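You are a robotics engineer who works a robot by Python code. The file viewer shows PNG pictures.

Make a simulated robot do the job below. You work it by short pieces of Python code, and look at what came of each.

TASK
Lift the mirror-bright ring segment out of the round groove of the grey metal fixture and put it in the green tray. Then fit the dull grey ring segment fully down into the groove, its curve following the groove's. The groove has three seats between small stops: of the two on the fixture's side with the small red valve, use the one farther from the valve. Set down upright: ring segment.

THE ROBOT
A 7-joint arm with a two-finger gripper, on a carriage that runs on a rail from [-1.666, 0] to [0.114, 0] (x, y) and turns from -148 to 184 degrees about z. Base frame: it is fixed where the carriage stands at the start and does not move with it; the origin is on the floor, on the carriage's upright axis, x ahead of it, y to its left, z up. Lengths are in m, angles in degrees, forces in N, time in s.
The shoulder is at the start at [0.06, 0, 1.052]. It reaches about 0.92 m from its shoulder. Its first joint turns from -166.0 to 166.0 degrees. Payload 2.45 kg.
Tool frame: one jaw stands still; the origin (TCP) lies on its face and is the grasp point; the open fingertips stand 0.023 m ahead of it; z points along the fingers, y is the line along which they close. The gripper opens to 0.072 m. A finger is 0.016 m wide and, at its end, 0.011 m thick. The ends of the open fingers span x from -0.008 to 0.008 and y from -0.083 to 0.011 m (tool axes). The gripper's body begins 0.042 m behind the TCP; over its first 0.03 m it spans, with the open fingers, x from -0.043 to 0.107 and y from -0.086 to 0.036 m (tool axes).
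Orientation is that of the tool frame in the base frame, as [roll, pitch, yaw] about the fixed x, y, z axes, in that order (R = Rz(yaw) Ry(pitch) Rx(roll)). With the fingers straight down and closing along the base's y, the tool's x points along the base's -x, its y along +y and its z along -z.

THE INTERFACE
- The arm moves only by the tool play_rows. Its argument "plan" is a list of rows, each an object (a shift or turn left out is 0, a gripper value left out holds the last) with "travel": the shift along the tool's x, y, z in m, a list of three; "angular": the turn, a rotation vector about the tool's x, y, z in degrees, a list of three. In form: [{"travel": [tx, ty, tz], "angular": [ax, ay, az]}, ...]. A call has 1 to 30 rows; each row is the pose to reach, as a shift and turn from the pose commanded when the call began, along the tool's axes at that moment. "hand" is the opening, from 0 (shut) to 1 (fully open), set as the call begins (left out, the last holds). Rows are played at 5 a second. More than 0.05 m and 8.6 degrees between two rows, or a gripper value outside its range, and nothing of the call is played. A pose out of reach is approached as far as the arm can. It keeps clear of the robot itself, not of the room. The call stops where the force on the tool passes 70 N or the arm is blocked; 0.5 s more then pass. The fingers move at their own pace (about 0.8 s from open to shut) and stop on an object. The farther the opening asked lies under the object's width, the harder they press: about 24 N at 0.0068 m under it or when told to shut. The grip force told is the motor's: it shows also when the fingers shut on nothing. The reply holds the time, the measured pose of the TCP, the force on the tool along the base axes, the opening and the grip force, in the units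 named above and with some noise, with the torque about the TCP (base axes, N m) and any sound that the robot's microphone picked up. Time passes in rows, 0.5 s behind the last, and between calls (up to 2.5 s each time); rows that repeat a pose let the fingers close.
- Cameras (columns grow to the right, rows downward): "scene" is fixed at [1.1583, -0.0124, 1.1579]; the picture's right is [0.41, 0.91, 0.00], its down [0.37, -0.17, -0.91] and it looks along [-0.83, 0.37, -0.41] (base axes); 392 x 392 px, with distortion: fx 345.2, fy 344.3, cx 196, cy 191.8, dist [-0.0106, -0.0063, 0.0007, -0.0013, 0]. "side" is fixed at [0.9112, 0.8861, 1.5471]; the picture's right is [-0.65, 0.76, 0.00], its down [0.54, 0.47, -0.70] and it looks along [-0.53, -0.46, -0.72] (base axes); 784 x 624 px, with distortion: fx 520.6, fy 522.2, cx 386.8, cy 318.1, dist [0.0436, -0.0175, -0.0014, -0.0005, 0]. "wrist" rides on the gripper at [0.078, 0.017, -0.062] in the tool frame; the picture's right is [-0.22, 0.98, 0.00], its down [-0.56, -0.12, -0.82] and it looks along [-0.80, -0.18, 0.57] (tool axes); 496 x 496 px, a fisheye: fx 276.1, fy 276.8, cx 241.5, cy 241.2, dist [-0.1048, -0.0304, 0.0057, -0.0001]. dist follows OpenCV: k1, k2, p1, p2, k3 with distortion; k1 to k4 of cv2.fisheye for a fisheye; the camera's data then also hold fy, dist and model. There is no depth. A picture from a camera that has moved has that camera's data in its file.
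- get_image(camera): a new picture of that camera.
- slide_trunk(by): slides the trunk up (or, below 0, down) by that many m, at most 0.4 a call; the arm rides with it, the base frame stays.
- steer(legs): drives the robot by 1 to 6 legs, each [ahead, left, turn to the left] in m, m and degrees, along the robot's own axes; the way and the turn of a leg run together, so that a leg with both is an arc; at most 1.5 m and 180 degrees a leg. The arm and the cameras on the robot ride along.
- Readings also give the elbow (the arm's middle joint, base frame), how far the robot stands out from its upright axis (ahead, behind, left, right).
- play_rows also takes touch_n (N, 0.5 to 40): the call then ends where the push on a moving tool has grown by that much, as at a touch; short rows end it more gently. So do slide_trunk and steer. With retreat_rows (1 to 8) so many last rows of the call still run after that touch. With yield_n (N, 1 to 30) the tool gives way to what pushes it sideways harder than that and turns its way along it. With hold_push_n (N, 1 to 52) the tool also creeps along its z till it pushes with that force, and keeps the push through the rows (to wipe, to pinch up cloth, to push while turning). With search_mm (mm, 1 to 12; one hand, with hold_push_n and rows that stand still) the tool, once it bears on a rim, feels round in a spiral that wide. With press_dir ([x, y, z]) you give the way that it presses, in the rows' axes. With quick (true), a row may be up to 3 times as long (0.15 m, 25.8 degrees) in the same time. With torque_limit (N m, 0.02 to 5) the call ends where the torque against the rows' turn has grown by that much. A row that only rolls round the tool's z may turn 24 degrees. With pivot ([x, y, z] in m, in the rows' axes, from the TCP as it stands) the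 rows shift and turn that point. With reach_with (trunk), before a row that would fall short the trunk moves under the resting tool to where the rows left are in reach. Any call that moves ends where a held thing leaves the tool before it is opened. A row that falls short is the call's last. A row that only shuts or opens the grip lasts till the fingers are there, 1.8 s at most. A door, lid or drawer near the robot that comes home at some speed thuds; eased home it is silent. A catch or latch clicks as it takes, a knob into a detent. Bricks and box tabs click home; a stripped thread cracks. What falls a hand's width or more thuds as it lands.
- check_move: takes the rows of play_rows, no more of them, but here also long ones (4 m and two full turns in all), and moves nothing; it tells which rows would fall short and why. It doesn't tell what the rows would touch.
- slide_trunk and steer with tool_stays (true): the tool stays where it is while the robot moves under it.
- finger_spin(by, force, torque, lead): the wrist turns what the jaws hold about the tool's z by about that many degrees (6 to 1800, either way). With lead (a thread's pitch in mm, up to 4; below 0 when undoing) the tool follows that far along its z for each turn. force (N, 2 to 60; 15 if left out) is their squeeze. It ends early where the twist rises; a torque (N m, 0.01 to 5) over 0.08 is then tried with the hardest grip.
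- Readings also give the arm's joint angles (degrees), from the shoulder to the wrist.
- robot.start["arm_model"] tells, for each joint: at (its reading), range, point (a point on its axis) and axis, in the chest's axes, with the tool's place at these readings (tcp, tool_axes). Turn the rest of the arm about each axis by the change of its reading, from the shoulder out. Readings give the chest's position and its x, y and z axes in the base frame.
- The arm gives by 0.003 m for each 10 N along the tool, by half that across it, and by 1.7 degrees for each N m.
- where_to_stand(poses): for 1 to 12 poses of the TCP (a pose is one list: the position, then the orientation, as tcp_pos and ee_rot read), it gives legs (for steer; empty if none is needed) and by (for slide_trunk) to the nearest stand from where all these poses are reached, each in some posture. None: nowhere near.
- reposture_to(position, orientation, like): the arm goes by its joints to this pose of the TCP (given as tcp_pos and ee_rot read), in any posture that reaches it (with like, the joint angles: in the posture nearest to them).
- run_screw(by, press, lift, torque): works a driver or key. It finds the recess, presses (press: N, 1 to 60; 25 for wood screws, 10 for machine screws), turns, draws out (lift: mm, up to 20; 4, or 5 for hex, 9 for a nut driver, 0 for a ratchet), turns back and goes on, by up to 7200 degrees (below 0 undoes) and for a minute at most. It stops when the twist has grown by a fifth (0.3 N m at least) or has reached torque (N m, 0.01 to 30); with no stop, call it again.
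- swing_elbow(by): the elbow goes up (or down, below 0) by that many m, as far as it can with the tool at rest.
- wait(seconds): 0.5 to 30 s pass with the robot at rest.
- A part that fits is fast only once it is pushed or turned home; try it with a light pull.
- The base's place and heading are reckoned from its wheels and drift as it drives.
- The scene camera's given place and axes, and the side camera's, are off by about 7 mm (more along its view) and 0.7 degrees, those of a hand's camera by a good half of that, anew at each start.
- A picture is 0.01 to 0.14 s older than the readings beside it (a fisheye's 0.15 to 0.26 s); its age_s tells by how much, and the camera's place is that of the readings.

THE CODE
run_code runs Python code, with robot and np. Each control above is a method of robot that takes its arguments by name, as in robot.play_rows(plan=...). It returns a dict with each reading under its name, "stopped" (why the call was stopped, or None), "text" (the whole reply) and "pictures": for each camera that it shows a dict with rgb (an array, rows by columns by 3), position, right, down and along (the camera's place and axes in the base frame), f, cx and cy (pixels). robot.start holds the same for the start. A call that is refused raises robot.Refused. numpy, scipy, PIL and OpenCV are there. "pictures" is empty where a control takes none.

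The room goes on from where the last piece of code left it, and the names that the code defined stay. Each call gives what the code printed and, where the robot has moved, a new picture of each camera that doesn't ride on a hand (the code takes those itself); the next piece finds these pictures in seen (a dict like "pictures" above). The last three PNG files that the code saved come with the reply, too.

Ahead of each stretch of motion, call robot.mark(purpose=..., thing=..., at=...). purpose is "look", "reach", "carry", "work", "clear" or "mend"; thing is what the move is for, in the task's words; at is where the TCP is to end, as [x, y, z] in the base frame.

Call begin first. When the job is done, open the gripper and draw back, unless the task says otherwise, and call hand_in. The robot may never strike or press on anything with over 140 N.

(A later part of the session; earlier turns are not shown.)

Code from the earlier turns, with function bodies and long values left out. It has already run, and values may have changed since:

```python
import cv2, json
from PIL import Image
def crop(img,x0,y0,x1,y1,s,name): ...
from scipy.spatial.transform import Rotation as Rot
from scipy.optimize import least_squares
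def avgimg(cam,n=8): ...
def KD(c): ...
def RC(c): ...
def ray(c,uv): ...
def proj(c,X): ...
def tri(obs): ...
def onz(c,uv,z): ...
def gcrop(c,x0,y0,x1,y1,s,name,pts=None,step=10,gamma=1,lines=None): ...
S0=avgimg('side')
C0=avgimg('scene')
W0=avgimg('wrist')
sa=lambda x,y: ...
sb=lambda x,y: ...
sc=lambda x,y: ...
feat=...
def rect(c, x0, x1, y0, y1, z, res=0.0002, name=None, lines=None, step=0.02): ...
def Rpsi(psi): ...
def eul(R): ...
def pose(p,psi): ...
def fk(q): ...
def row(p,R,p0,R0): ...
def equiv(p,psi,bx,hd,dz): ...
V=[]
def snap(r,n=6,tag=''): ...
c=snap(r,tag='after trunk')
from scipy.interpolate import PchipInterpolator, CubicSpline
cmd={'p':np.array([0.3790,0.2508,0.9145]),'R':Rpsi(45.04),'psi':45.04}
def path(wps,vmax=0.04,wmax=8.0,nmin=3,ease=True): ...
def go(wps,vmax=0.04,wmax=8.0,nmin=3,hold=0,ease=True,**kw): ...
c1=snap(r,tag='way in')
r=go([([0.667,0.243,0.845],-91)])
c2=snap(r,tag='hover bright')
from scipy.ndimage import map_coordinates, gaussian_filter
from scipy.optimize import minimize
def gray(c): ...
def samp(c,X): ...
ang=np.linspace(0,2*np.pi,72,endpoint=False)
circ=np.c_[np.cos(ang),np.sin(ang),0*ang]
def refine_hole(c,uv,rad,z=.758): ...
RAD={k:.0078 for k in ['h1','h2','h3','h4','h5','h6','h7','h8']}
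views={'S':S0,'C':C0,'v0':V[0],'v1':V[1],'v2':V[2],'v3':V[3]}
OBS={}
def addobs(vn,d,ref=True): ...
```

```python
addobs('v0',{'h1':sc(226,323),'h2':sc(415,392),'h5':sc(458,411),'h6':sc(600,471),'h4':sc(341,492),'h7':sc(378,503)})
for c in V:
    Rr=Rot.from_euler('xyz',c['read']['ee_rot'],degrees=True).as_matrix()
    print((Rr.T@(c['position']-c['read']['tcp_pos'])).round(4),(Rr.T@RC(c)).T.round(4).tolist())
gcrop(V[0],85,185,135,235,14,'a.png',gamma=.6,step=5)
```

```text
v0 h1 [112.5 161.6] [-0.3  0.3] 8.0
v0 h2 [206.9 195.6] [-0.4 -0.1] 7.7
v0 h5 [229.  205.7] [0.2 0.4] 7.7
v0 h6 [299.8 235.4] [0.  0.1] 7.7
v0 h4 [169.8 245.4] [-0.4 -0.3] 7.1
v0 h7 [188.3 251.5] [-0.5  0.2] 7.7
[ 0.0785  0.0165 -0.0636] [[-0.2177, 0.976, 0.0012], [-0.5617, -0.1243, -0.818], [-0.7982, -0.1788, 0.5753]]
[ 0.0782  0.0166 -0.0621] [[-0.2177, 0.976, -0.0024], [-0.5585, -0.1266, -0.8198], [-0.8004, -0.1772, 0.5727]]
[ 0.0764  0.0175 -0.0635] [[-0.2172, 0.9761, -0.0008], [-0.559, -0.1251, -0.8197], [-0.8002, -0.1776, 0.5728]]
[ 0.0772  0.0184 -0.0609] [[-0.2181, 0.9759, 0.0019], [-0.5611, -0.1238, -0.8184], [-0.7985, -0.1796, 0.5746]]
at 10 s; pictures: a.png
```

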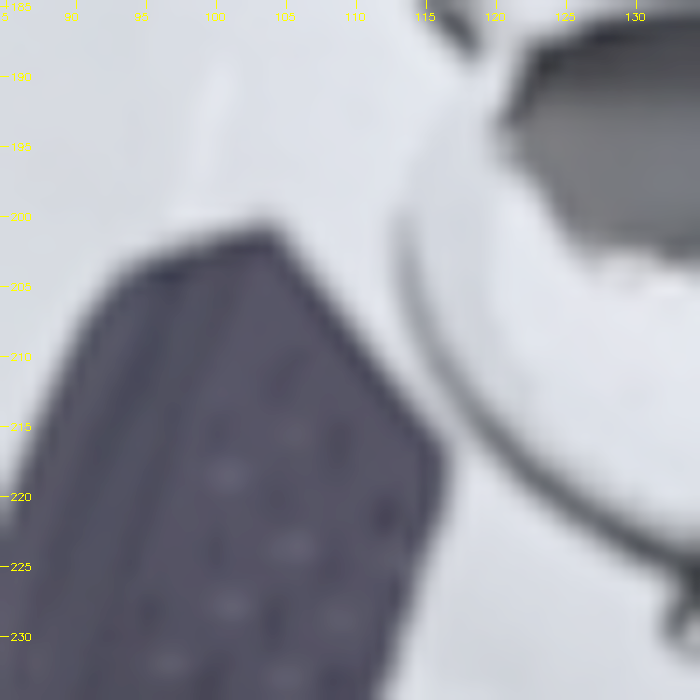

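```python
HE_t=np.array([0.0781,0.0174,-0.062])
M=np.array([[-0.2177,0.976,0],[-0.5602,-0.125,-0.8189],[-0.7992,-0.1783,0.574]]).T;u,s,vt=np.linalg.svd(M);HE_R=u@vt
def toolpose(c):
    R=RC(c)@HE_R.T;return c['position']-R@HE_t,R
for c in [W0]+V:
    p,R=toolpose(c);print(p.round(4),eul(R).round(2))
def mkcam(c,pos,R):
    d=dict(c);d.update(position=pos,right=R[:,0],down=R[:,1],along=R[:,2]);return d
rv=lambda v:Rot.from_rotvec(np.radians(v)).as_matrix()
FING=[((.008,0,.023),(241.5,167)),((.008,-.0302,.023),(172.3,181.5)),((-.008,-.0302,.023),(183.7,202.3)),((.008,-.0721,.023),(104.3,200)),((-.008,-.0721,.023),(117.2,216.8))]
FREE3={}  # name -> initial xyz for points off the plate plane
def BA(use_f=True,verbose=True):
    names=sorted({k for _,k in OBS if k not in FREE3});f3=sorted(FREE3);vs=[v for v in views if any(a==v for a,_ in OBS)]
    init={}
    for k in names:
        v=[a for a,b in OBS if b==k][0];init[k]=onz(views[v],OBS[v,k],.758)[:2]
    def unpack(x):
        he=x[:6];z=.758+x[6]*1e-3;fz=x[7:10];i=10;cams={}
        for v in vs:
            d=x[i:i+6];i+=6;c=views[v]
            if c['model']=='fisheye':
                p,R=toolpose(c);p=p+d[:3]*1e-3;R=rv(d[3:])@R
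                cams[v]=mkcam(c,p+R@(HE_t+he[:3]*1e-3),R@rv(he[3:])@HE_R);cams[v]['tp']=p;cams[v]['tR']=R
            else: cams[v]=mkcam(c,c['position']+d[:3]*1e-3,rv(d[3:])@RC(c))
            cams[v]['d']=d
        pts={}
        for k in names: pts[k]=np.r_[init[k]+x[i:i+2]*1e-3,z];i+=2
        for k in f3: pts[k]=np.array(FREE3[k])+x[i:i+3]*1e-3;i+=3
        return he,z,fz,cams,pts
    def res(x):
        he,z,fz,cams,pts=unpack(x);o=[he[:3]/3,he[3:]/.4,fz/[.5,.3,.5]]
        for v in vs:
            d=cams[v]['d'];o.append(d/([.4]*3+[.08]*3) if views[v]['model']=='fisheye' else d/([8]*3+[.7]*3))
            ks=[k for a,k in OBS if a==v]
            o.append(((proj(cams[v],np.array([pts[k] for k in ks]))-np.array([OBS[v,k] for k in ks]))/np.array([[.6 if k in FREE3 else .25] for k in ks])).ravel())
        if use_f:
            ct=mkcam(W0,HE_t+he[:3]*1e-3,rv(he[3:])@HE_R)
            F=np.array([f[0] for f in FING]);F=F+np.c_[np.sign(F[:,0])*fz[0],np.where(F[:,1]==0,1,-1)*fz[1],np.full(len(F),fz[2])]*1e-3
            o.append((proj(ct,F)-np.array([f[1] for f in FING])).ravel()/.6)
        return np.concatenate(o)
    n=10+6*len(vs)+2*len(names)+3*len(f3)
    s=least_squares(res,np.zeros(n),loss='soft_l1',f_scale=2,diff_step=None);he,z,fz,cams,pts=unpack(s.x)
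    sd=np.sqrt(np.diag(np.linalg.inv(s.jac.T@s.jac)))
    if verbose:
        print('cost',round(s.cost,1),len(s.fun),n,'he',he.round(2),'sd',sd[:7].round(2),'z',round(z,4),'fz',fz.round(2),'fing',(s.fun[-10:]*.6).round(1) if use_f else '')
        for v in vs: print(v,cams[v]['d'].round(2),'rms',np.sqrt(np.mean([(proj(cams[v],pts[k])-OBS[v,k])**2 for a,k in OBS if a==v])).round(2))
        print({k:p.round(4).tolist() for k,p in pts.items()})
    return he,z,cams,pts
for k,(a,b) in {'t_far_r':((625.5,258.7),(201.7,143.2)),'t_far_l':((707,292.6),(237.5,138.2)),'t_near_l':((657.5,366.8),(273,156)),'t_near_r':((570.5,321.7),(232,162.3)),'hole1':((577,377.7),(263.3,175.7)),'hole2':((598.6,390.3),(273.7,174.3))}.items():
    FREE3[k]=tri([(S0,a),(C0,b)])[0];OBS['S',k]=np.array(a,float);OBS['C',k]=np.array(b,float)
BA(False);he,ZP,cams,pts=BA(True)
```

```text
[ 0.3668 -0.0144  1.0247] [1.7999e+02 2.0000e-02 1.7993e+02]
[0.379  0.2502 1.0259] [-179.95   -0.   -134.9 ]
[0.38   0.2496 0.9154] [ 1.7989e+02  2.0000e-02 -1.3500e+02]
[0.6103 0.244  0.8762] [-1.7993e+02 -1.0000e-02  1.3493e+02]
[0.6675 0.2421 0.8457] [1.800e+02 4.000e-02 8.868e+01]
cost 23.2 165 88 he [ 2.45  0.09 -0.13 -0.15  0.21  0.07] sd [0.87 0.87 2.7  0.09 0.09 0.22 2.89] z 0.755 fz [ 0. -0.  0.] fing 
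S [-2.83  2.53 -2.64 -0.07  0.02  0.1 ] rms 0.13
C [ 0.06 -1.07  0.56  0.29 -0.49  0.01] rms 0.07
v0 [ 0.15 -0.42 -0.12 -0.05 -0.02 -0.2 ] rms 0.15
v1 [-0.2   0.51  0.03  0.11 -0.01  0.08] rms 0.12
v2 [-0.06 -0.23 -0.08 -0.    0.04 -0.1 ] rms 0.14
v3 [ 0.12  0.16  0.18  0.03 -0.03  0.26] rms 0.12
{'dot': [0.7141, 0.2633, 0.755], 'h1': [0.6286, 0.1547, 0.755], 'h2': [0.6254, 0.3338, 0.755], 'h3': [0.8113, 0.1497, 0.755], 'h4': [0.8056, 0.3319, 0.755], 'h5': [0.6271, 0.3793, 0.755], 'h6': [0.6261, 0.5467, 0.755], 'h7': [0.8054, 0.3769, 0.755], 'h8': [0.7992, 0.5489, 0.755], 'p1': [0.6189, 0.244, 0.755], 'p3': [0.7918, 0.1683, 0.755], 'p6': [0.6194, 0.4649, 0.755], 'hole1': [0.1224, 0.742, 0.6569], 'hole2': [0.1226, 0.7909, 0.6558], 't_far_l': [-0.282, 0.8596, 0.6903], 't_far_r': [-0.2821, 0.6623, 0.6881], 't_near_l': [0.0166, 0.8593, 0.6903], 't_near_r': [0.0121, 0.662, 0.6875]}
cost 29.6 175 88 he [ 1.65 -0.24 -5.55 -0.16  0.23  0.16] sd [0.61 0.34 0.75 0.08 0.09 0.16 0.74] z 0.761 fz [-0.67  0.78  0.14] fing [-0.4  0.4  0.3 -0.3  0.3  0.1 -0.3 -0.2 -0.   0.1]
S [-2.95 -0.15  0.16 -0.1   0.03  0.02] rms 0.13
C [-2.39 -1.53  5.05  0.3  -0.49 -0.09] rms 0.07
v0 [ 0.14 -0.45 -0.19 -0.06 -0.01 -0.21] rms 0.16
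v1 [-0.19  0.47  0.04  0.1  -0.01  0.07] rms 0.12
v2 [-0.16 -0.1  -0.09 -0.    0.05 -0.09] rms 0.13
v3 [ 0.22  0.1   0.24  0.02 -0.04  0.26] rms 0.12
{'dot': [0.7137, 0.2627, 0.761], 'h1': [0.6283, 0.1546, 0.761], 'h2': [0.6254, 0.333, 0.761], 'h3': [0.8104, 0.1493, 0.761], 'h4': [0.805, 0.3309, 0.761], 'h5': [0.6271, 0.3785, 0.761], 'h6': [0.6264, 0.5453, 0.761], 'h7': [0.8049, 0.3758, 0.761], 'h8': [0.7989, 0.5472, 0.761], 'p1': [0.6188, 0.2436, 0.761], 'p3': [0.7909, 0.1679, 0.761], 'p6': [0.6196, 0.4638, 0.761], 'hole1': [0.1252, 0.7406, 0.6635], 'hole2': [0.1254, 0.7892, 0.6624], 't_far_l': [-0.2773, 0.8583, 0.6969], 't_far_r': [-0.2778, 0.6618, 0.6946], 't_near_l': [0.0201, 0.8575, 0.6967], 't_near_r': [0.0152, 0.661, 0.694]}
at 10 s; pictures: none, as the robot has not moved
```

```python
def arc(C,r,a0,a1,z,n=60):
    a=np.radians(np.linspace(a0,a1,n));return np.c_[C[0]+r*np.cos(a),C[1]+r*np.sin(a),np.full(n,z)]
G=np.array([.7178,.2422])
rect(cams['v3'],.63,.81,.155,.33,ZP,.00016,'a.png',lines=[arc(G,.051,0,360,0,200),arc(G,.0645,0,360,0,200)],step=.01)
a=rect(cams['S'],.63,.81,.155,.33,ZP,.00025,lines=[arc(G,.051,0,360,0,200),arc(G,.0645,0,360,0,200)])
b=rect(cams['v2'],.63,.81,.155,.33,ZP,.00025,lines=[arc(G,.051,0,360,0,200),arc(G,.0645,0,360,0,200)])
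Image.fromarray(np.hstack([a,b])).save('b.png')
def cyl(c,C,r,a0,a1,z0,z1,res=.00015):
    A,Z=np.meshgrid(np.arange(np.radians(a0),np.radians(a1),res/.0575),np.arange(z1,z0,-res))
    uv=proj(c,np.c_[C[0]+r*np.cos(A.ravel()),C[1]+r*np.sin(A.ravel()),Z.ravel()]).astype(np.float32)
    im=cv2.remap(c['rgb'],uv[:,0].reshape(A.shape),uv[:,1].reshape(A.shape),cv2.INTER_CUBIC)
    for a in range(int(a0),int(a1),10):
        u=int(np.radians(a-a0)*.0575/res);cv2.line(im,(u,0),(u,10),(255,255,0),1);cv2.putText(im,str(a),(u-10,22),0,.4,(255,255,0),1)
    for h in range(0,60,10):
        v=int((z1-ZP-h*1e-3)/res);cv2.line(im,(0,v),(im.shape[1],v),(255,255,0),1) if h==0 else cv2.line(im,(0,v),(15,v),(255,255,0),1);cv2.putText(im,str(h),(18,v+4),0,.4,(255,255,0),1)
    return im
D=np.array([.7695,.4585])
Image.fromarray(np.vstack([cyl(cams['C'],G,.055,110,250,ZP-.005,ZP+.05),cyl(cams['C'],D,.055,110,250,ZP-.005,ZP+.055),cyl(cams['v1'],G,.060,110,250,ZP-.005,ZP+.05)])).save('c.png')
```

```text
at 10 s; pictures: a.png, b.png, c.png
```

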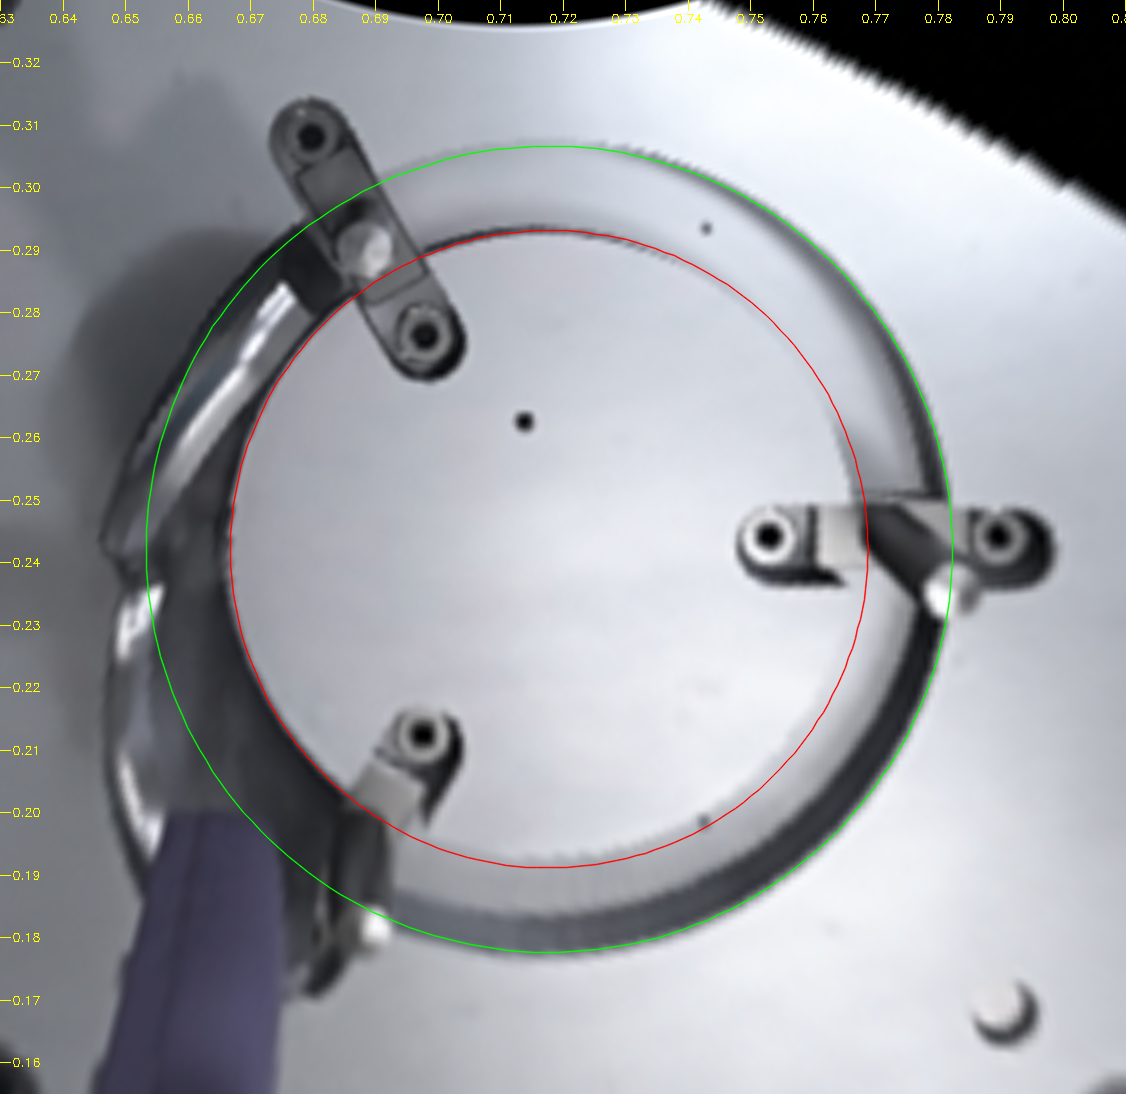

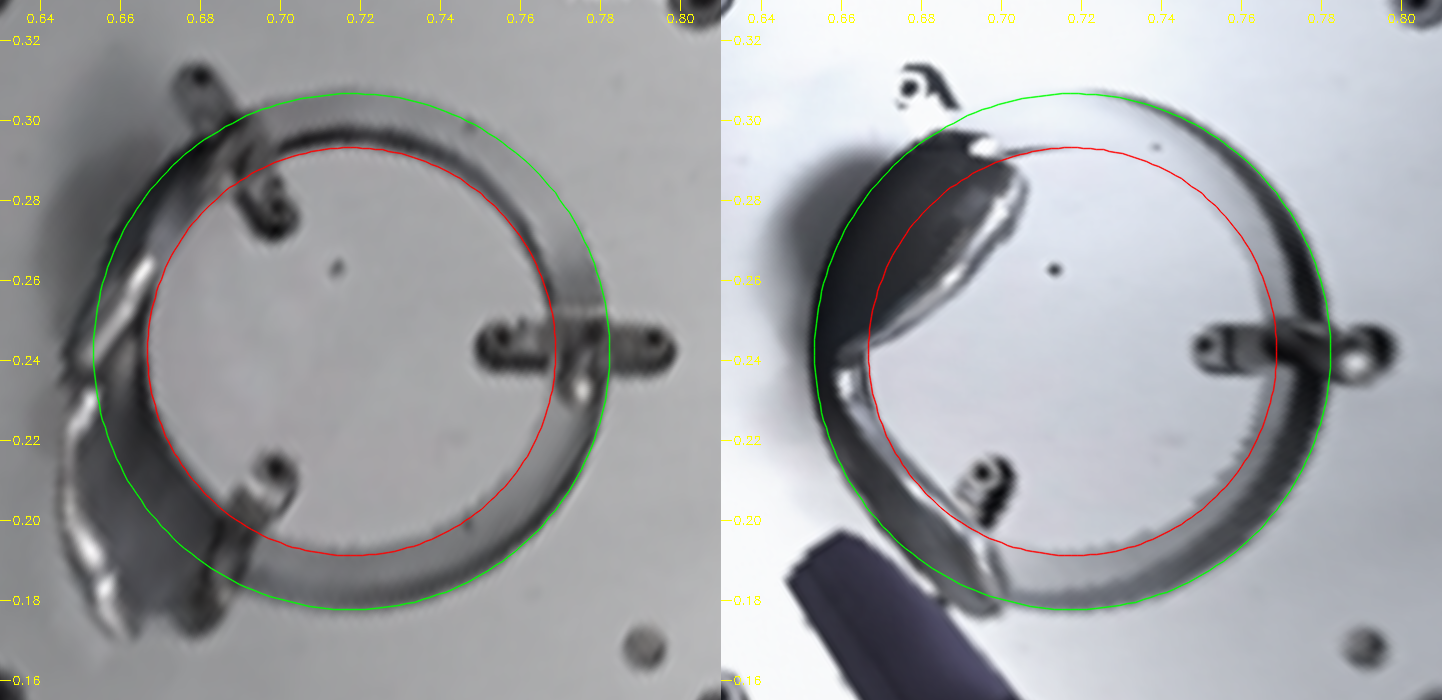

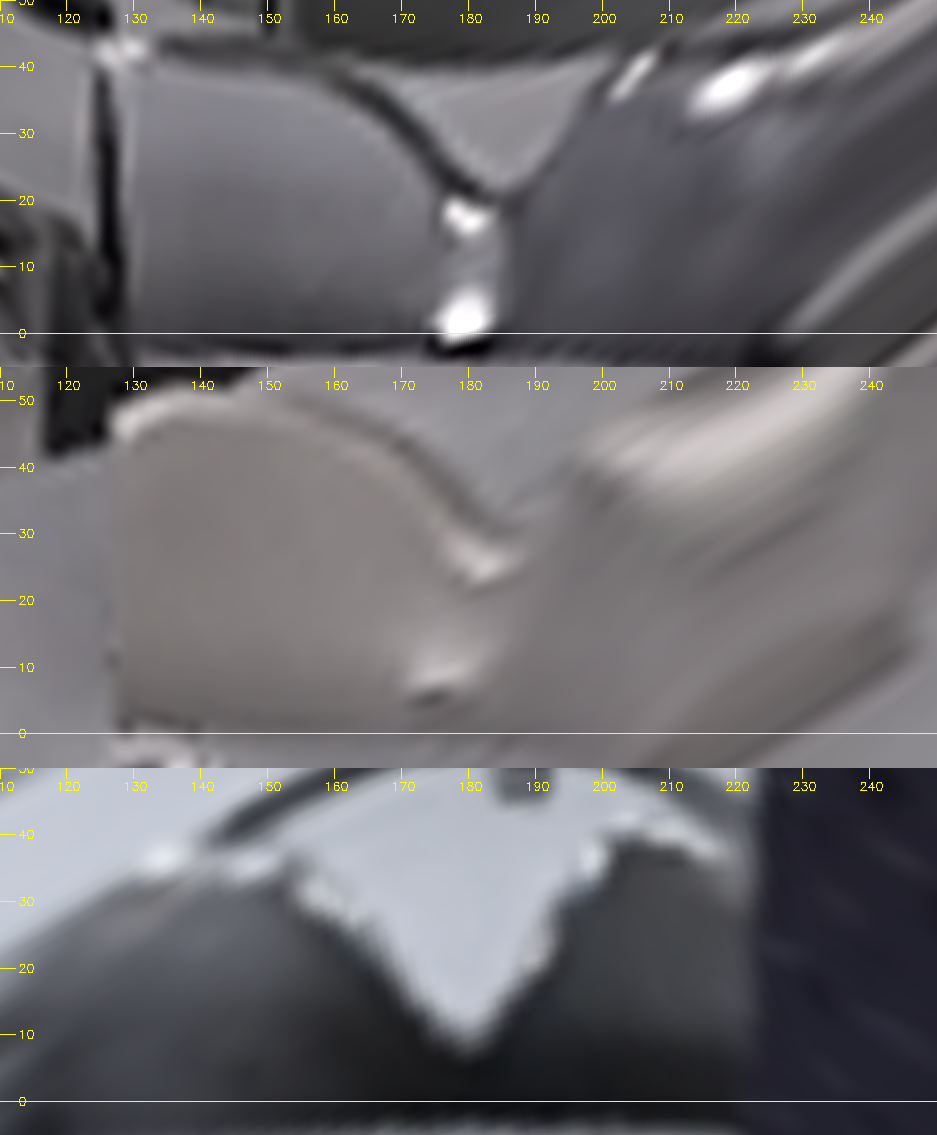

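```python
def vview(c,X,half=.07,n=700,gamma=1,lines=None,up=(0,0,1)):
    a=np.array(X)-c['position'];d=np.linalg.norm(a);a/=d
    rt=np.cross(a,up);rt/=np.linalg.norm(rt);dn=np.cross(a,rt)
    s=np.linspace(-half,half,n);U,Vv=np.meshgrid(s,s)
    uv=proj(c,np.array(X)+U.reshape(-1,1)*rt+Vv.reshape(-1,1)*dn).astype(np.float32)
    im=cv2.remap(c['rgb'],uv[:,0].reshape(U.shape),uv[:,1].reshape(U.shape),cv2.INTER_CUBIC)
    if gamma!=1: im=(255*(im/255.)**gamma).astype(np.uint8)
    if lines is not None:
        cols=[(255,0,0),(0,255,0),(0,128,255),(255,0,255),(255,255,0),(0,255,255)]
        for i,L in enumerate(lines):
            Y=np.array(L)-c['position'];q=np.c_[Y@rt,Y@dn]/(Y@a)[:,None]*d
            cv2.polylines(im,[np.round((q+half)/(2*half)*(n-1)*16).astype(np.int32)],False,cols[i%6],1,cv2.LINE_AA,4)
    return im
def vert(C,r,a,z0,z1): return np.array([arc(C,r,a,a,z0,1)[0],arc(C,r,a,a,z1,1)[0]])
Xb=[.668,.243,ZP+.015]
Image.fromarray(np.vstack([np.hstack([vview(cams[v],Xb,n=600,gamma=.7) for v in ['v2','v3']]),np.hstack([vview(cams[v],Xb,n=600,gamma=.7) for v in ['v1','C']])])).save('a.png')
D=np.array([.7685,.4595]);Xd=[.72,.46,ZP+.015]
L=[arc(D,.053,127,233,ZP),arc(D,.0625,127,233,ZP)]+[vert(D,r,a,ZP,ZP+.04) for r in(.053,.0625) for a in (127,233)]
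Image.fromarray(np.hstack([vview(cams[v],Xd,n=750,lines=L) for v in ['S','C']])).save('b.png')
```

```text
at 10 s; pictures: a.png, b.png
```

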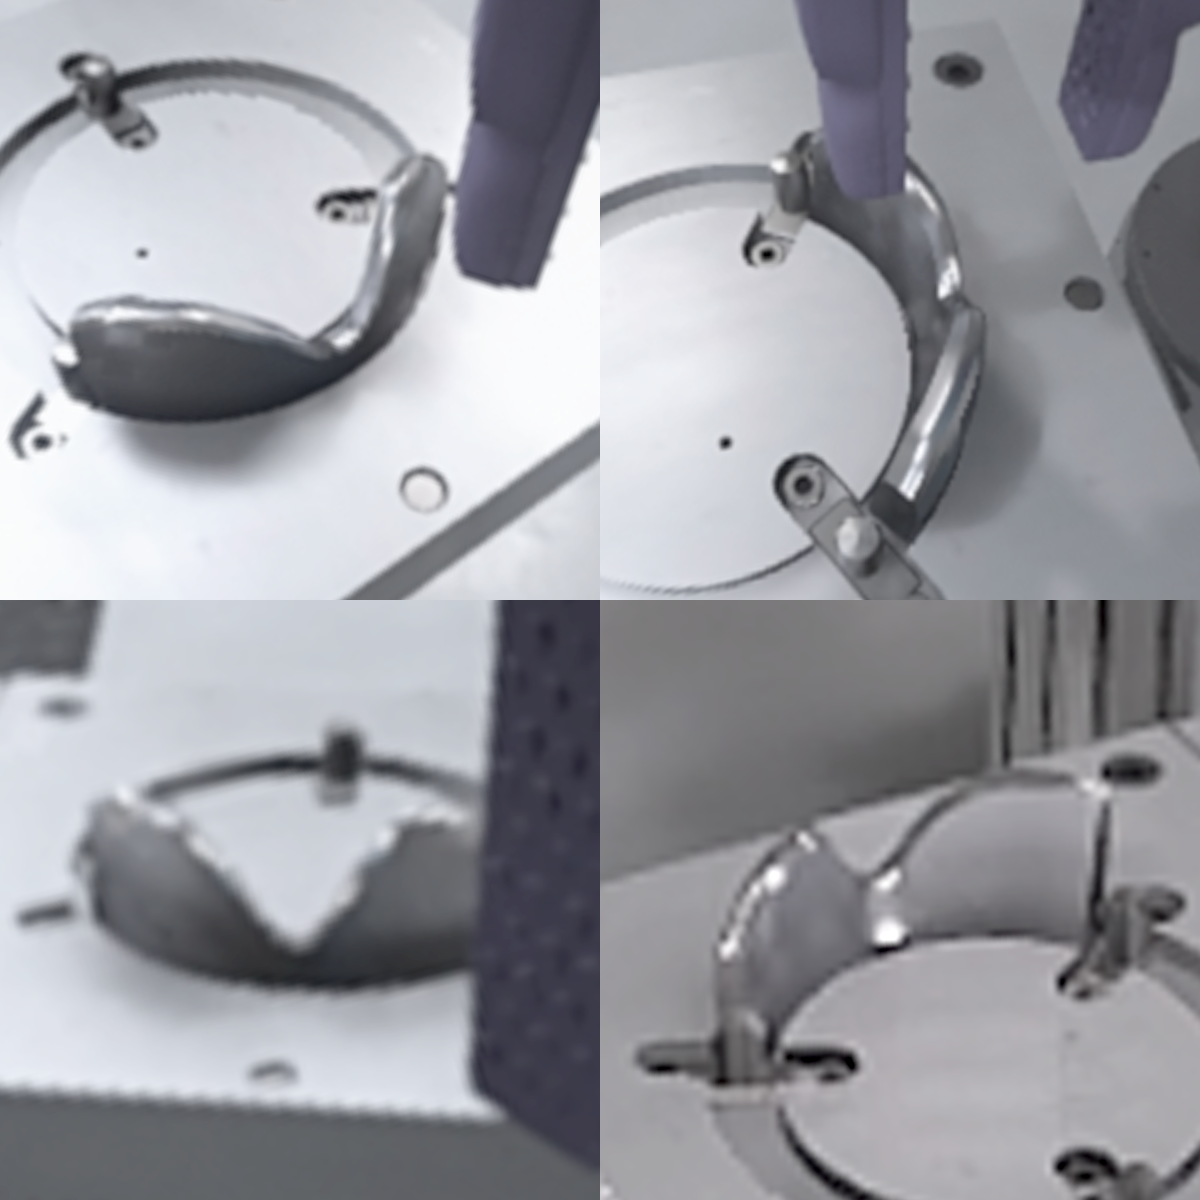

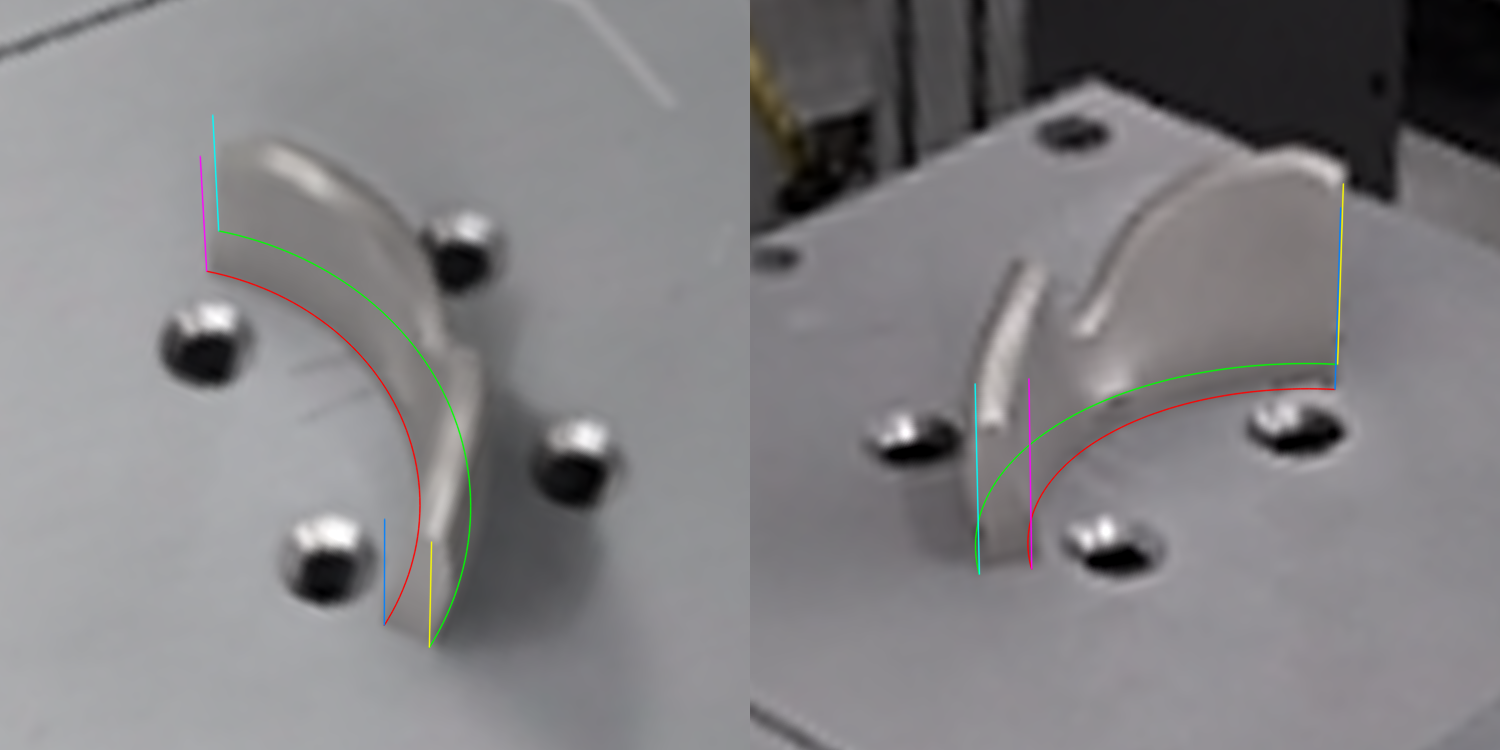

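```python
def section(c,C,a,r0=.045,r1=.075,z0=-.008,z1=.048,res=.00008,gamma=1,stretch=True):
    Rr,Z=np.meshgrid(np.arange(r0,r1,res),np.arange(z1,z0,-res));a=np.radians(a)
    uv=proj(c,np.c_[C[0]+Rr.ravel()*np.cos(a),C[1]+Rr.ravel()*np.sin(a),ZP+Z.ravel()]).astype(np.float32)
    im=cv2.remap(c['rgb'].astype(np.float32),uv[:,0].reshape(Z.shape),uv[:,1].reshape(Z.shape),cv2.INTER_CUBIC)
    lo,hi=np.percentile(im,[4,96]);im=np.ascontiguousarray((np.clip((im-lo)/(hi-lo),0,1)**gamma*255).astype(np.uint8))
    for r in range(45,76,5):
        u=int((r*1e-3-r0)/res);cv2.line(im,(u,0),(u,12),(255,255,0),1);cv2.putText(im,str(r),(u-8,24),0,.4,(255,255,0),1)
        for h in range(-5,46,5): cv2.circle(im,(u,int((z1-h*1e-3)/res)),1,(255,0,0),-1)
    for h in range(0,46,10): cv2.putText(im,str(h),(4,int((z1-h*1e-3)/res)+4),0,.4,(255,255,0),1)
    return im
Image.fromarray(np.hstack([section(cams['S'],D,127.5),section(cams['C'],D,232.5),section(cams['v3'],G,127,gamma=.6),section(cams['v2'],G,215)])).save('a.png')
Image.fromarray(np.hstack([section(cams['v3'],G,a,gamma=.6) for a in (150,165,180,195)])).save('b.png')
```

```text
at 10 s; pictures: a.png, b.png
```

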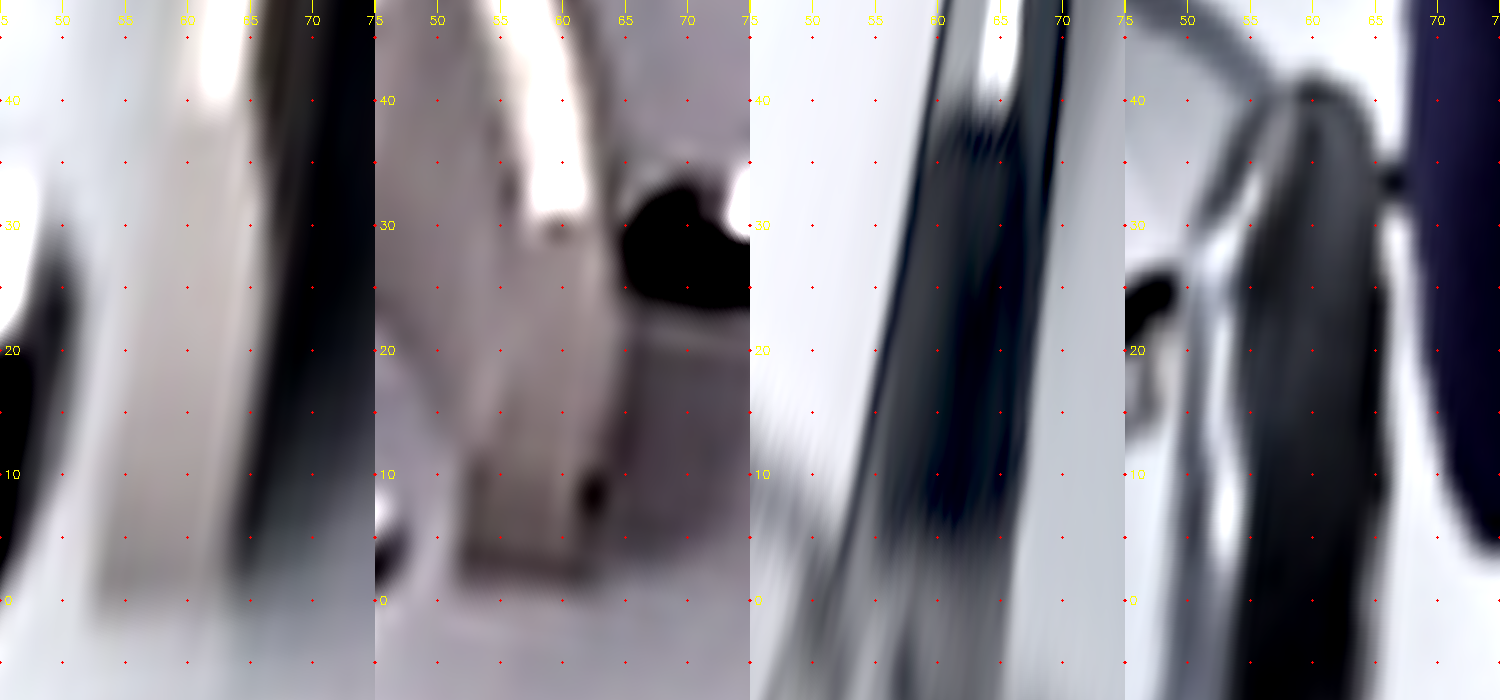

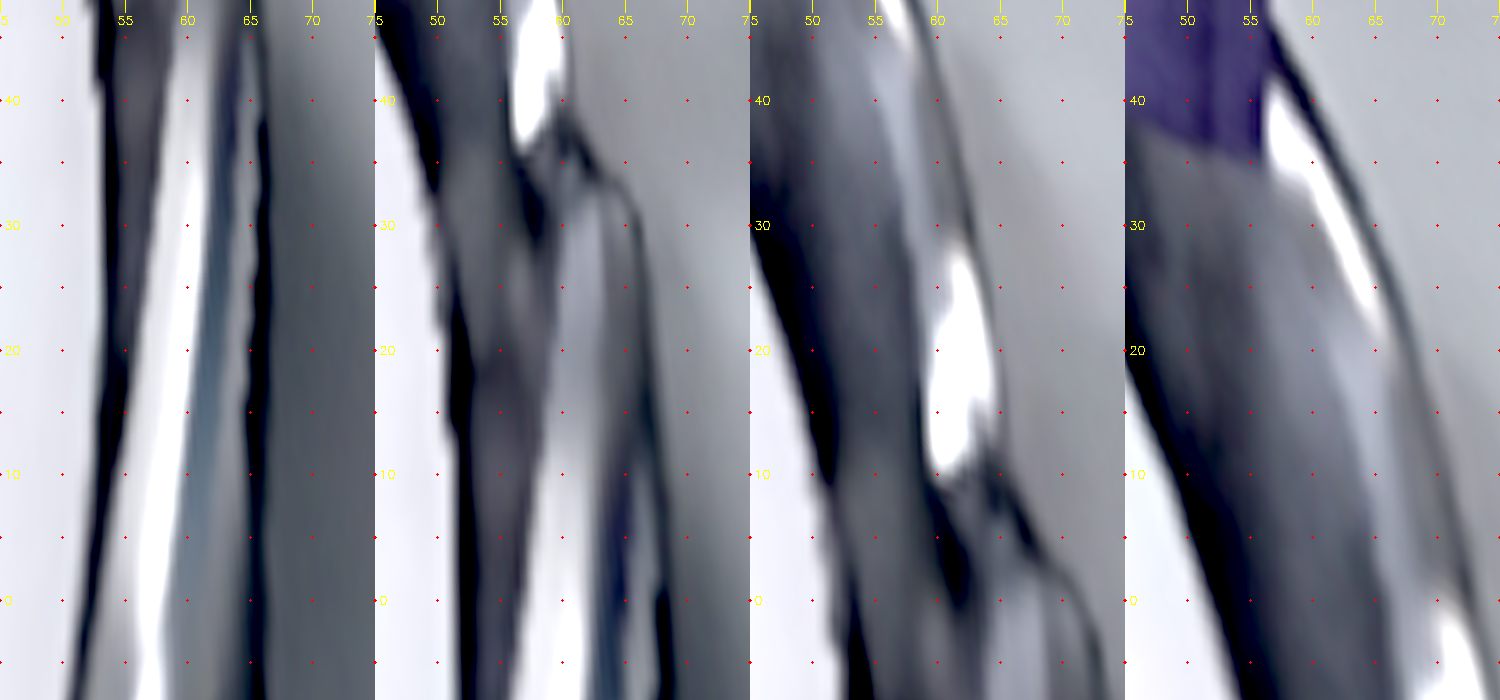

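```python
def Rof(a): return Rpsi(a[0])@Rot.from_euler('XY',[a[1],a[2]],degrees=True).as_matrix()
cmd['a']=np.array([cmd['psi'],0,0.])
def path(wps,vmax=0.04,wmax=8.0,nmin=3,ease=True):
    Q=np.array([list(cmd['p'])+list(cmd['a'])]+[list(p)+list(a) for p,a in wps],float)
    d=np.maximum(np.linalg.norm(np.diff(Q[:,:3],axis=0),axis=1)/vmax,np.linalg.norm(np.diff(Q[:,3:],axis=0),axis=1)/wmax)+1e-6
    s=np.r_[0,np.cumsum(d)];f=PchipInterpolator(s,Q) 
    for n in range(max(nmin,int(np.ceil(s[-1]))),200):
        if ease:
            k=np.arange(n)+.5;v=np.minimum(1,np.minimum(k,n-k)/2.2)
        else: v=np.ones(n)
        u=np.cumsum(v)/v.sum()*s[-1];Pp=f(u);Dd=np.diff(np.vstack([Q[0],Pp]),axis=0)
        if np.linalg.norm(Dd[:,:3],axis=1).max()<=vmax*1.06 and np.linalg.norm(Dd[:,3:],axis=1).max()<=wmax*1.04: return Pp
LOG=[]
def brief(r):
    return '\n'.join(l for l in r['text'].split('\n') if not l.startswith(('stands out','chest axes','robot x','trunk travel')))
def go(wps,vmax=0.04,wmax=8.0,nmin=3,hold=0,ease=True,check=False,**kw):
    Pp=path(wps,vmax,wmax,nmin,ease)
    rows=[row(q[:3],Rof(q[3:]),cmd['p'],Rof(cmd['a'])) for q in Pp];rows+=[rows[-1]]*hold
    assert len(rows)<=30,len(rows)
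    t=robot.check_move(plan=rows)['text']
    if check: print(len(rows),t);return Pp
    assert t.startswith('every row'),t
    r=robot.play_rows(plan=rows,**kw);print(len(rows),'rows\n'+brief(r))
    if r['stopped'] is None:
        cmd.update(p=Pp[-1,:3].copy(),a=Pp[-1,3:].copy())
    else:
        print('STOPPED',r['stopped']);i=np.argmin(np.linalg.norm(Pp[:,:3]-r['tcp_pos'],axis=1));cmd.update(p=np.array(r['tcp_pos'],float),a=Pp[i,3:].copy())
    print('cmd',cmd['p'].round(4),cmd['a'].round(2));LOG.append((cmd['p'].copy(),cmd['a'].copy(),r));return r
def grip(h,n=1):
    r=robot.play_rows(plan=[{'travel':[0,0,0],'angular':[0,0,0]}]*n,hand=h);print(brief(r));LOG.append((cmd['p'].copy(),cmd['a'].copy(),r));return r
def wcam(c,p=None,R=None):
    if p is None: p,R=toolpose(c)
    d=mkcam(c,p+R@(HE_t+he[:3]*1e-3),R@rv(he[3:])@HE_R);d['tp']=p;d['tR']=R;return d
def er(a): return np.array([np.cos(np.radians(a)),np.sin(np.radians(a)),0])
thB=205.;gB=np.r_[G,ZP+.0318]+er(thB)*.0556+[0,.0005,-.0007];aB=[thB-270,-8,0]
print(gB)
robot.mark(purpose="reach",thing="mirror-bright ring segment",at=[float(x) for x in gB])
r=go([(gB+[0,0,.034]-er(thB)*.002,aB),(gB,aB)],vmax=.01,hand=0.34,touch_n=8)
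c=snap(r,tag='at bright, open');gcrop(c,0,0,496,496,2,'a.png',step=50)
```

```text
[0.66740929 0.21920242 0.79213863]
11 rows
t: 13.6
tcp_pos: [0.668, 0.2189, 0.7931]
ee_rot: [172.2, 0.3, 115.2]
wrist_force: [0.9, 0.3, 0.6]
ft_torque: [-0.04, -0.03, 0.03]
finger_gap: 0.0244
gripper_force: 0.0
joint angles: [10.6, 44.5, -22.8, 102.6, 23.4, 36.3, 46.9]
elbow: [0.4187, 0.2085, 1.2052]
joints allow a turn about the tool's z of: [180.0, -290.0]
chest position: [0.1104, -0.0001, 0.941]
cmd [0.6674 0.2192 0.7921] [-65.  -8.   0.]
at 14 s; pictures: scene, side, a.png
```

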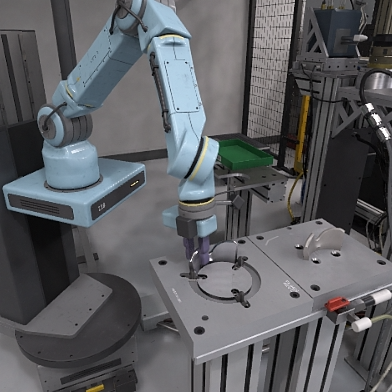

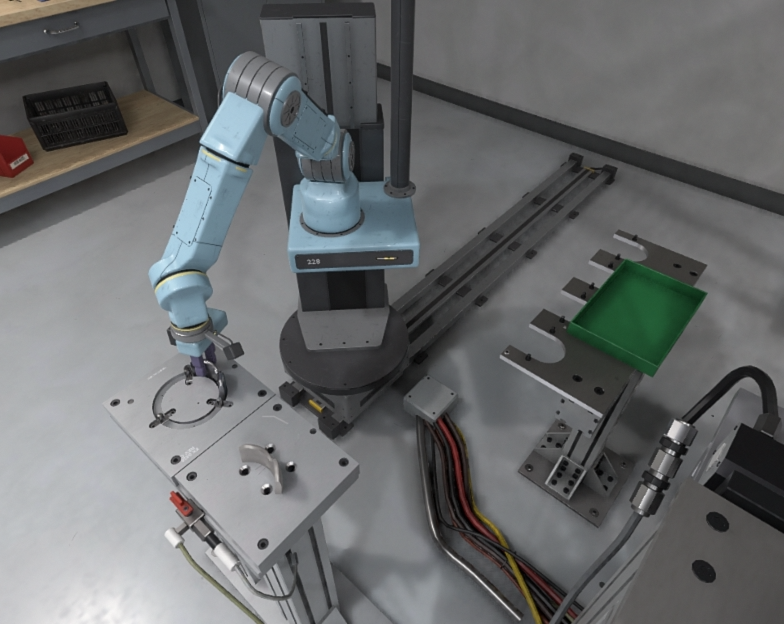

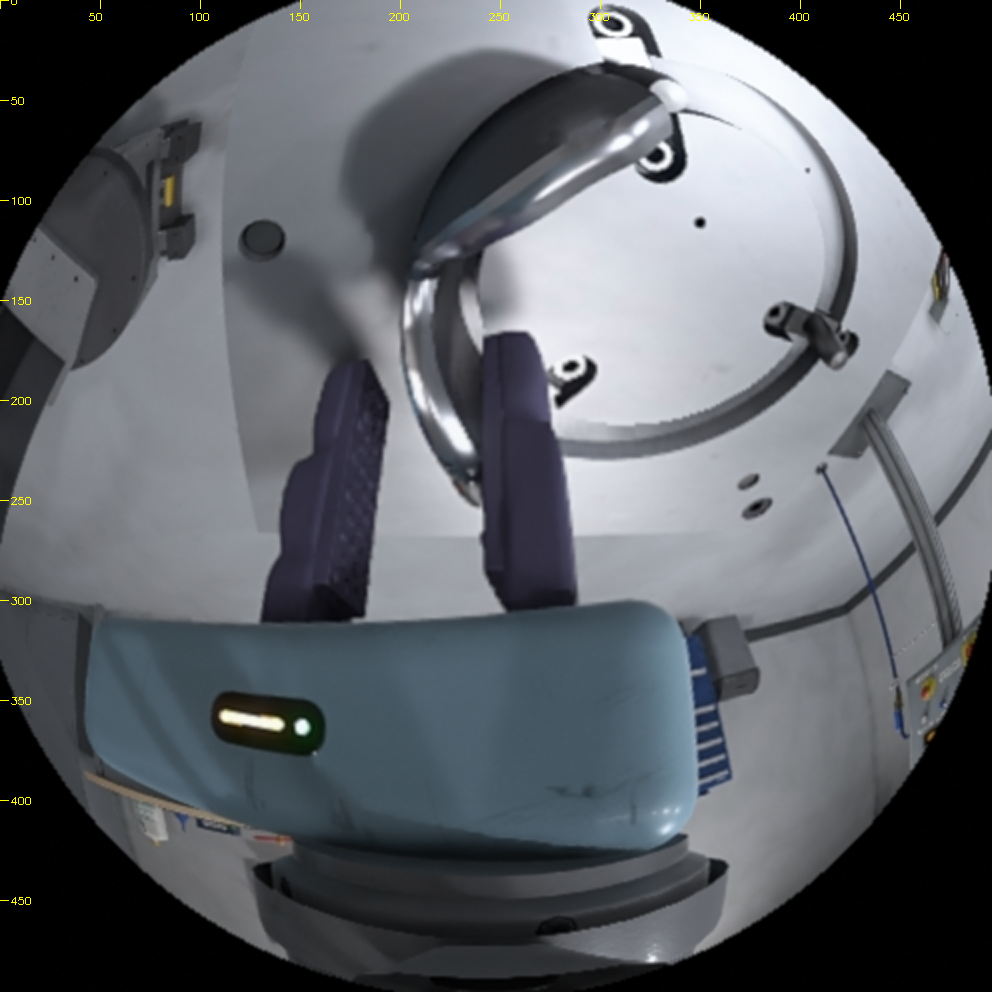

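```python
views['v4']=V[4]
addobs('v4',{'p1':sc(262,239),'dot':sc(700,222),'p3':sc(749,481),'h3':sc(757,508)},ref=False)
he,ZP,cams,pts=BA(True)
r=grip(0.0,2)
c=snap(r,tag='bright gripped')
def sbs(cs,x0,y0,x1,y1,s,name,gamma=.8):
    ims=[]
    for c in cs:
        gcrop(c,x0,y0,x1,y1,s,'/tmp/_t.bmp',step=20,gamma=gamma);ims.append(np.array(Image.open('/tmp/_t.bmp')))
    Image.fromarray(np.hstack(ims)).save(name)
sbs([V[4],V[5]],160,0,370,290,3.6,'a.png')
```

```text
cost 38.7 189 94 he [ 1.8   0.08 -5.72 -0.16  0.25  0.25] sd [0.57 0.34 0.73 0.08 0.08 0.16 0.74] z 0.7605 fz [-0.67  0.83  0.3 ] fing [-0.7  0.3  0.1 -0.2  0.2  0.1 -0.2 -0.1  0.1  0.2]
S [-1.67  0.43  0.79 -0.12  0.03 -0.06] rms 0.14
C [-1.89 -3.06  5.32  0.3  -0.5  -0.17] rms 0.07
v0 [ 0.08 -0.44 -0.21 -0.06  0.   -0.2 ] rms 0.16
v1 [-0.29  0.49 -0.05  0.1   0.    0.08] rms 0.13
v2 [-0.31 -0.46 -0.27 -0.03  0.07 -0.1 ] rms 0.12
v3 [ 0.08 -0.31 -0.05  0.01 -0.02  0.26] rms 0.15
v4 [ 0.48  1.15  0.75  0.02 -0.03 -0.01] rms 0.12
{'dot': [0.7138, 0.2621, 0.7605], 'h1': [0.6281, 0.1541, 0.7605], 'h2': [0.6255, 0.3329, 0.7605], 'h3': [0.8105, 0.1486, 0.7605], 'h4': [0.8054, 0.3305, 0.7605], 'h5': [0.6273, 0.3784, 0.7605], 'h6': [0.6269, 0.5455, 0.7605], 'h7': [0.8053, 0.3754, 0.7605], 'h8': [0.7996, 0.5472, 0.7605], 'p1': [0.6187, 0.2433, 0.7605], 'p3': [0.7911, 0.1672, 0.7605], 'p6': [0.6199, 0.4639, 0.7605], 'hole1': [0.1251, 0.7418, 0.6628], 'hole2': [0.1254, 0.7905, 0.6617], 't_far_l': [-0.2778, 0.8602, 0.6962], 't_far_r': [-0.2786, 0.6634, 0.6939], 't_near_l': [0.02, 0.8591, 0.6961], 't_near_r': [0.0148, 0.6622, 0.6933]}
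t: 14.6
tcp_pos: [0.6678, 0.2187, 0.7929]
ee_rot: [171.9, 0.0, 115.1]
wrist_force: [0.0, -0.2, -0.2]
mean force: [0.02, 0.48, 0.22]
ft_torque: [0.0, 0.02, -0.01]
finger_gap: 0.012
gripper_force: 24.1
joint angles: [11.0, 44.3, -22.3, 102.8, 23.8, 35.9, 46.5]
elbow: [0.4164, 0.2046, 1.2069]
joints allow a turn about the tool's z of: [180.0, -290.0]
chest position: [0.1104, -0.0001, 0.941]
at 15 s; pictures: scene, side, a.png
```

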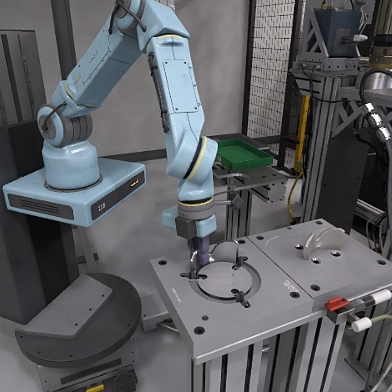

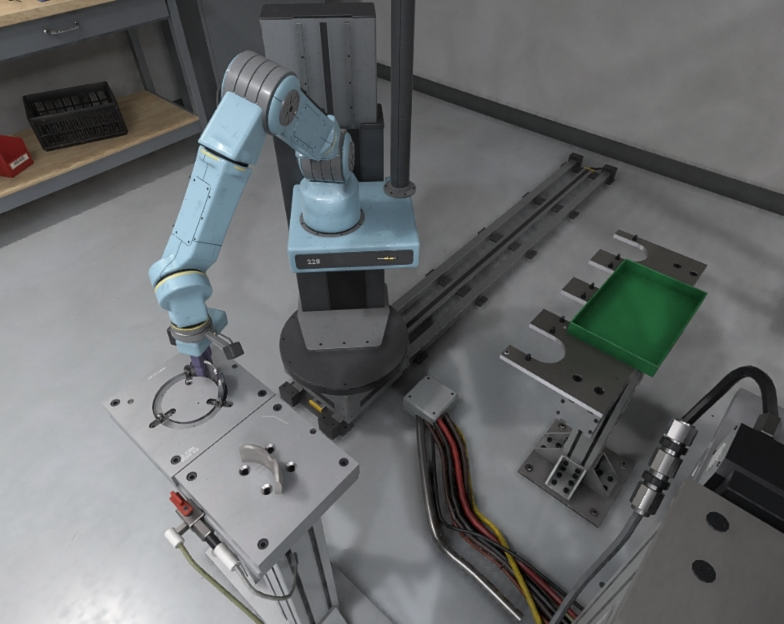

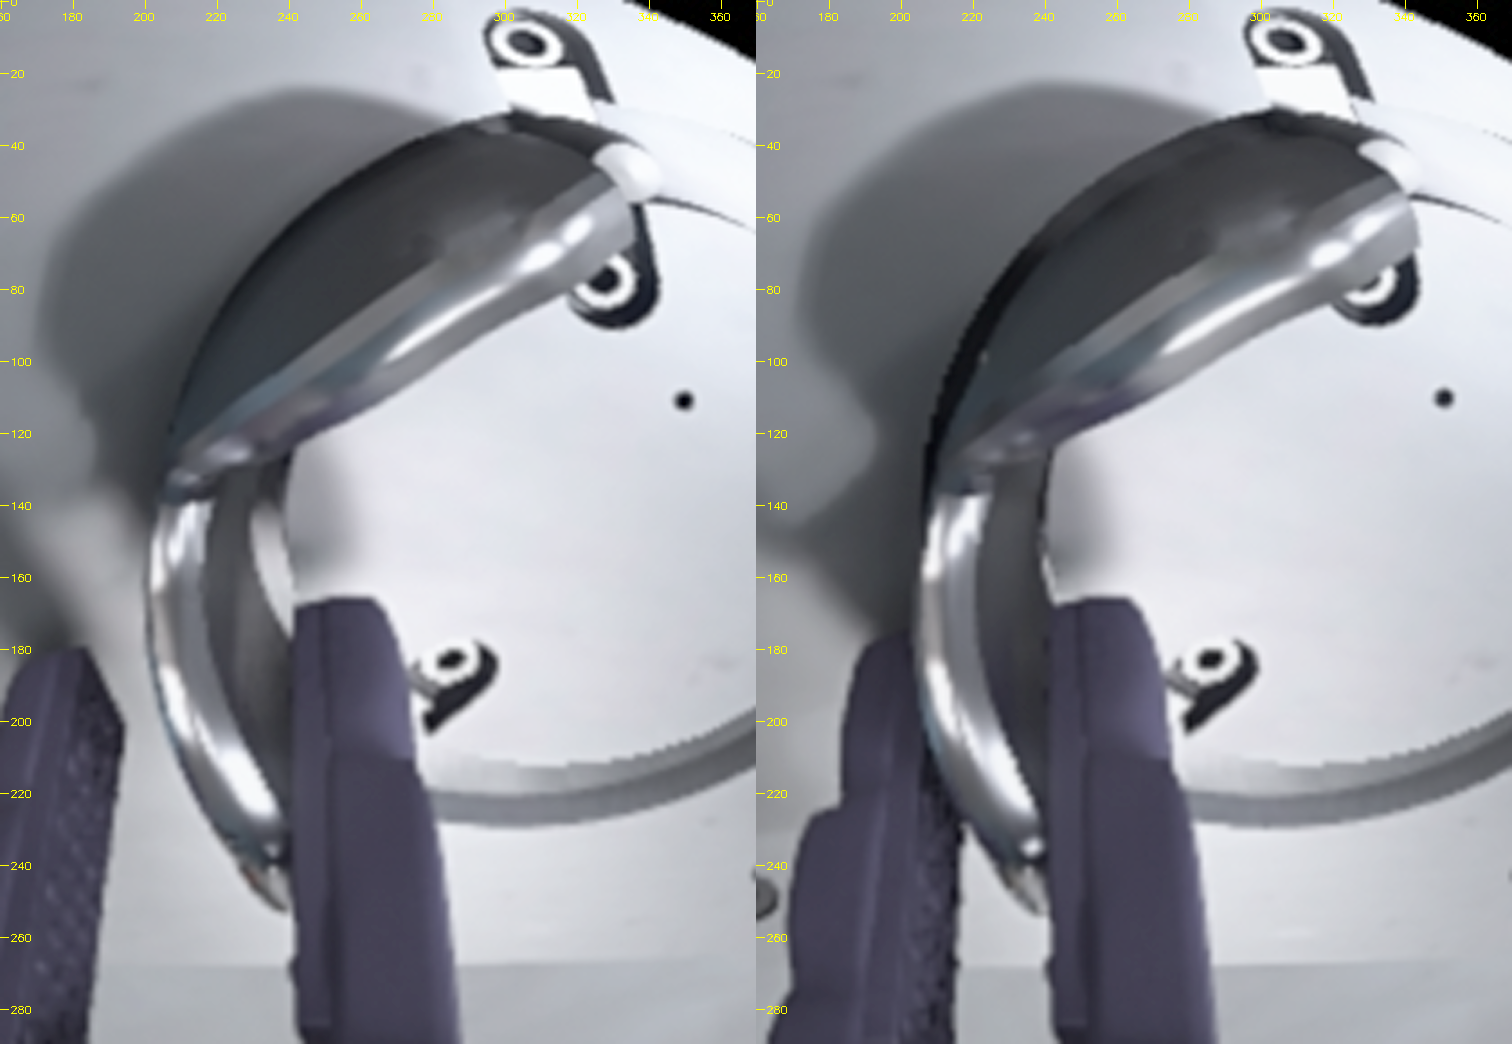

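```python
robot.mark(purpose="carry",thing="mirror-bright ring segment",at=[-0.065,0.718,0.705])
r=go([(gB+[0,0,.045],aB)],vmax=.012,hold=0,touch_n=20)
c=snap(r,tag='bright lifted')
sbs([V[5],V[6]],160,0,370,290,3.6,'a.png')
def fixed(n):
    c=avgimg({'S':'side','C':'scene'}[n],6);d=dict(cams[n]);d['rgb']=c['rgb'];d.pop('g',None);return d
S1=fixed('S');C1=fixed('C')
Gc=G-er(thB)[:2]*.0015;zb=ZP-.007+.045
L=[arc(Gc,.053,127,233,zb),arc(Gc,.0625,127,233,zb)]
Image.fromarray(np.hstack([vview(c,[.67,.243,zb+.01],n=750,lines=L,gamma=.8) for c in [S1,C1]])).save('b.png')
```

```text
6 rows
t: 16.9
tcp_pos: [0.6672, 0.219, 0.8371]
ee_rot: [171.9, 0.0, 115.1]
wrist_force: [-0.7, -0.1, -2.9]
ft_torque: [-0.05, -0.02, 0.0]
finger_gap: 0.012
gripper_force: 24.0
joint angles: [8.7, 40.2, -25.5, 102.0, 19.3, 41.9, 47.6]
elbow: [0.3961, 0.2008, 1.2281]
joints allow a turn about the tool's z of: [210.0, -280.0]
chest position: [0.1104, -0.0001, 0.941]
cmd [0.6674 0.2192 0.8371] [-65.  -8.   0.]
at 17 s; pictures: scene, side, a.png, b.png
```

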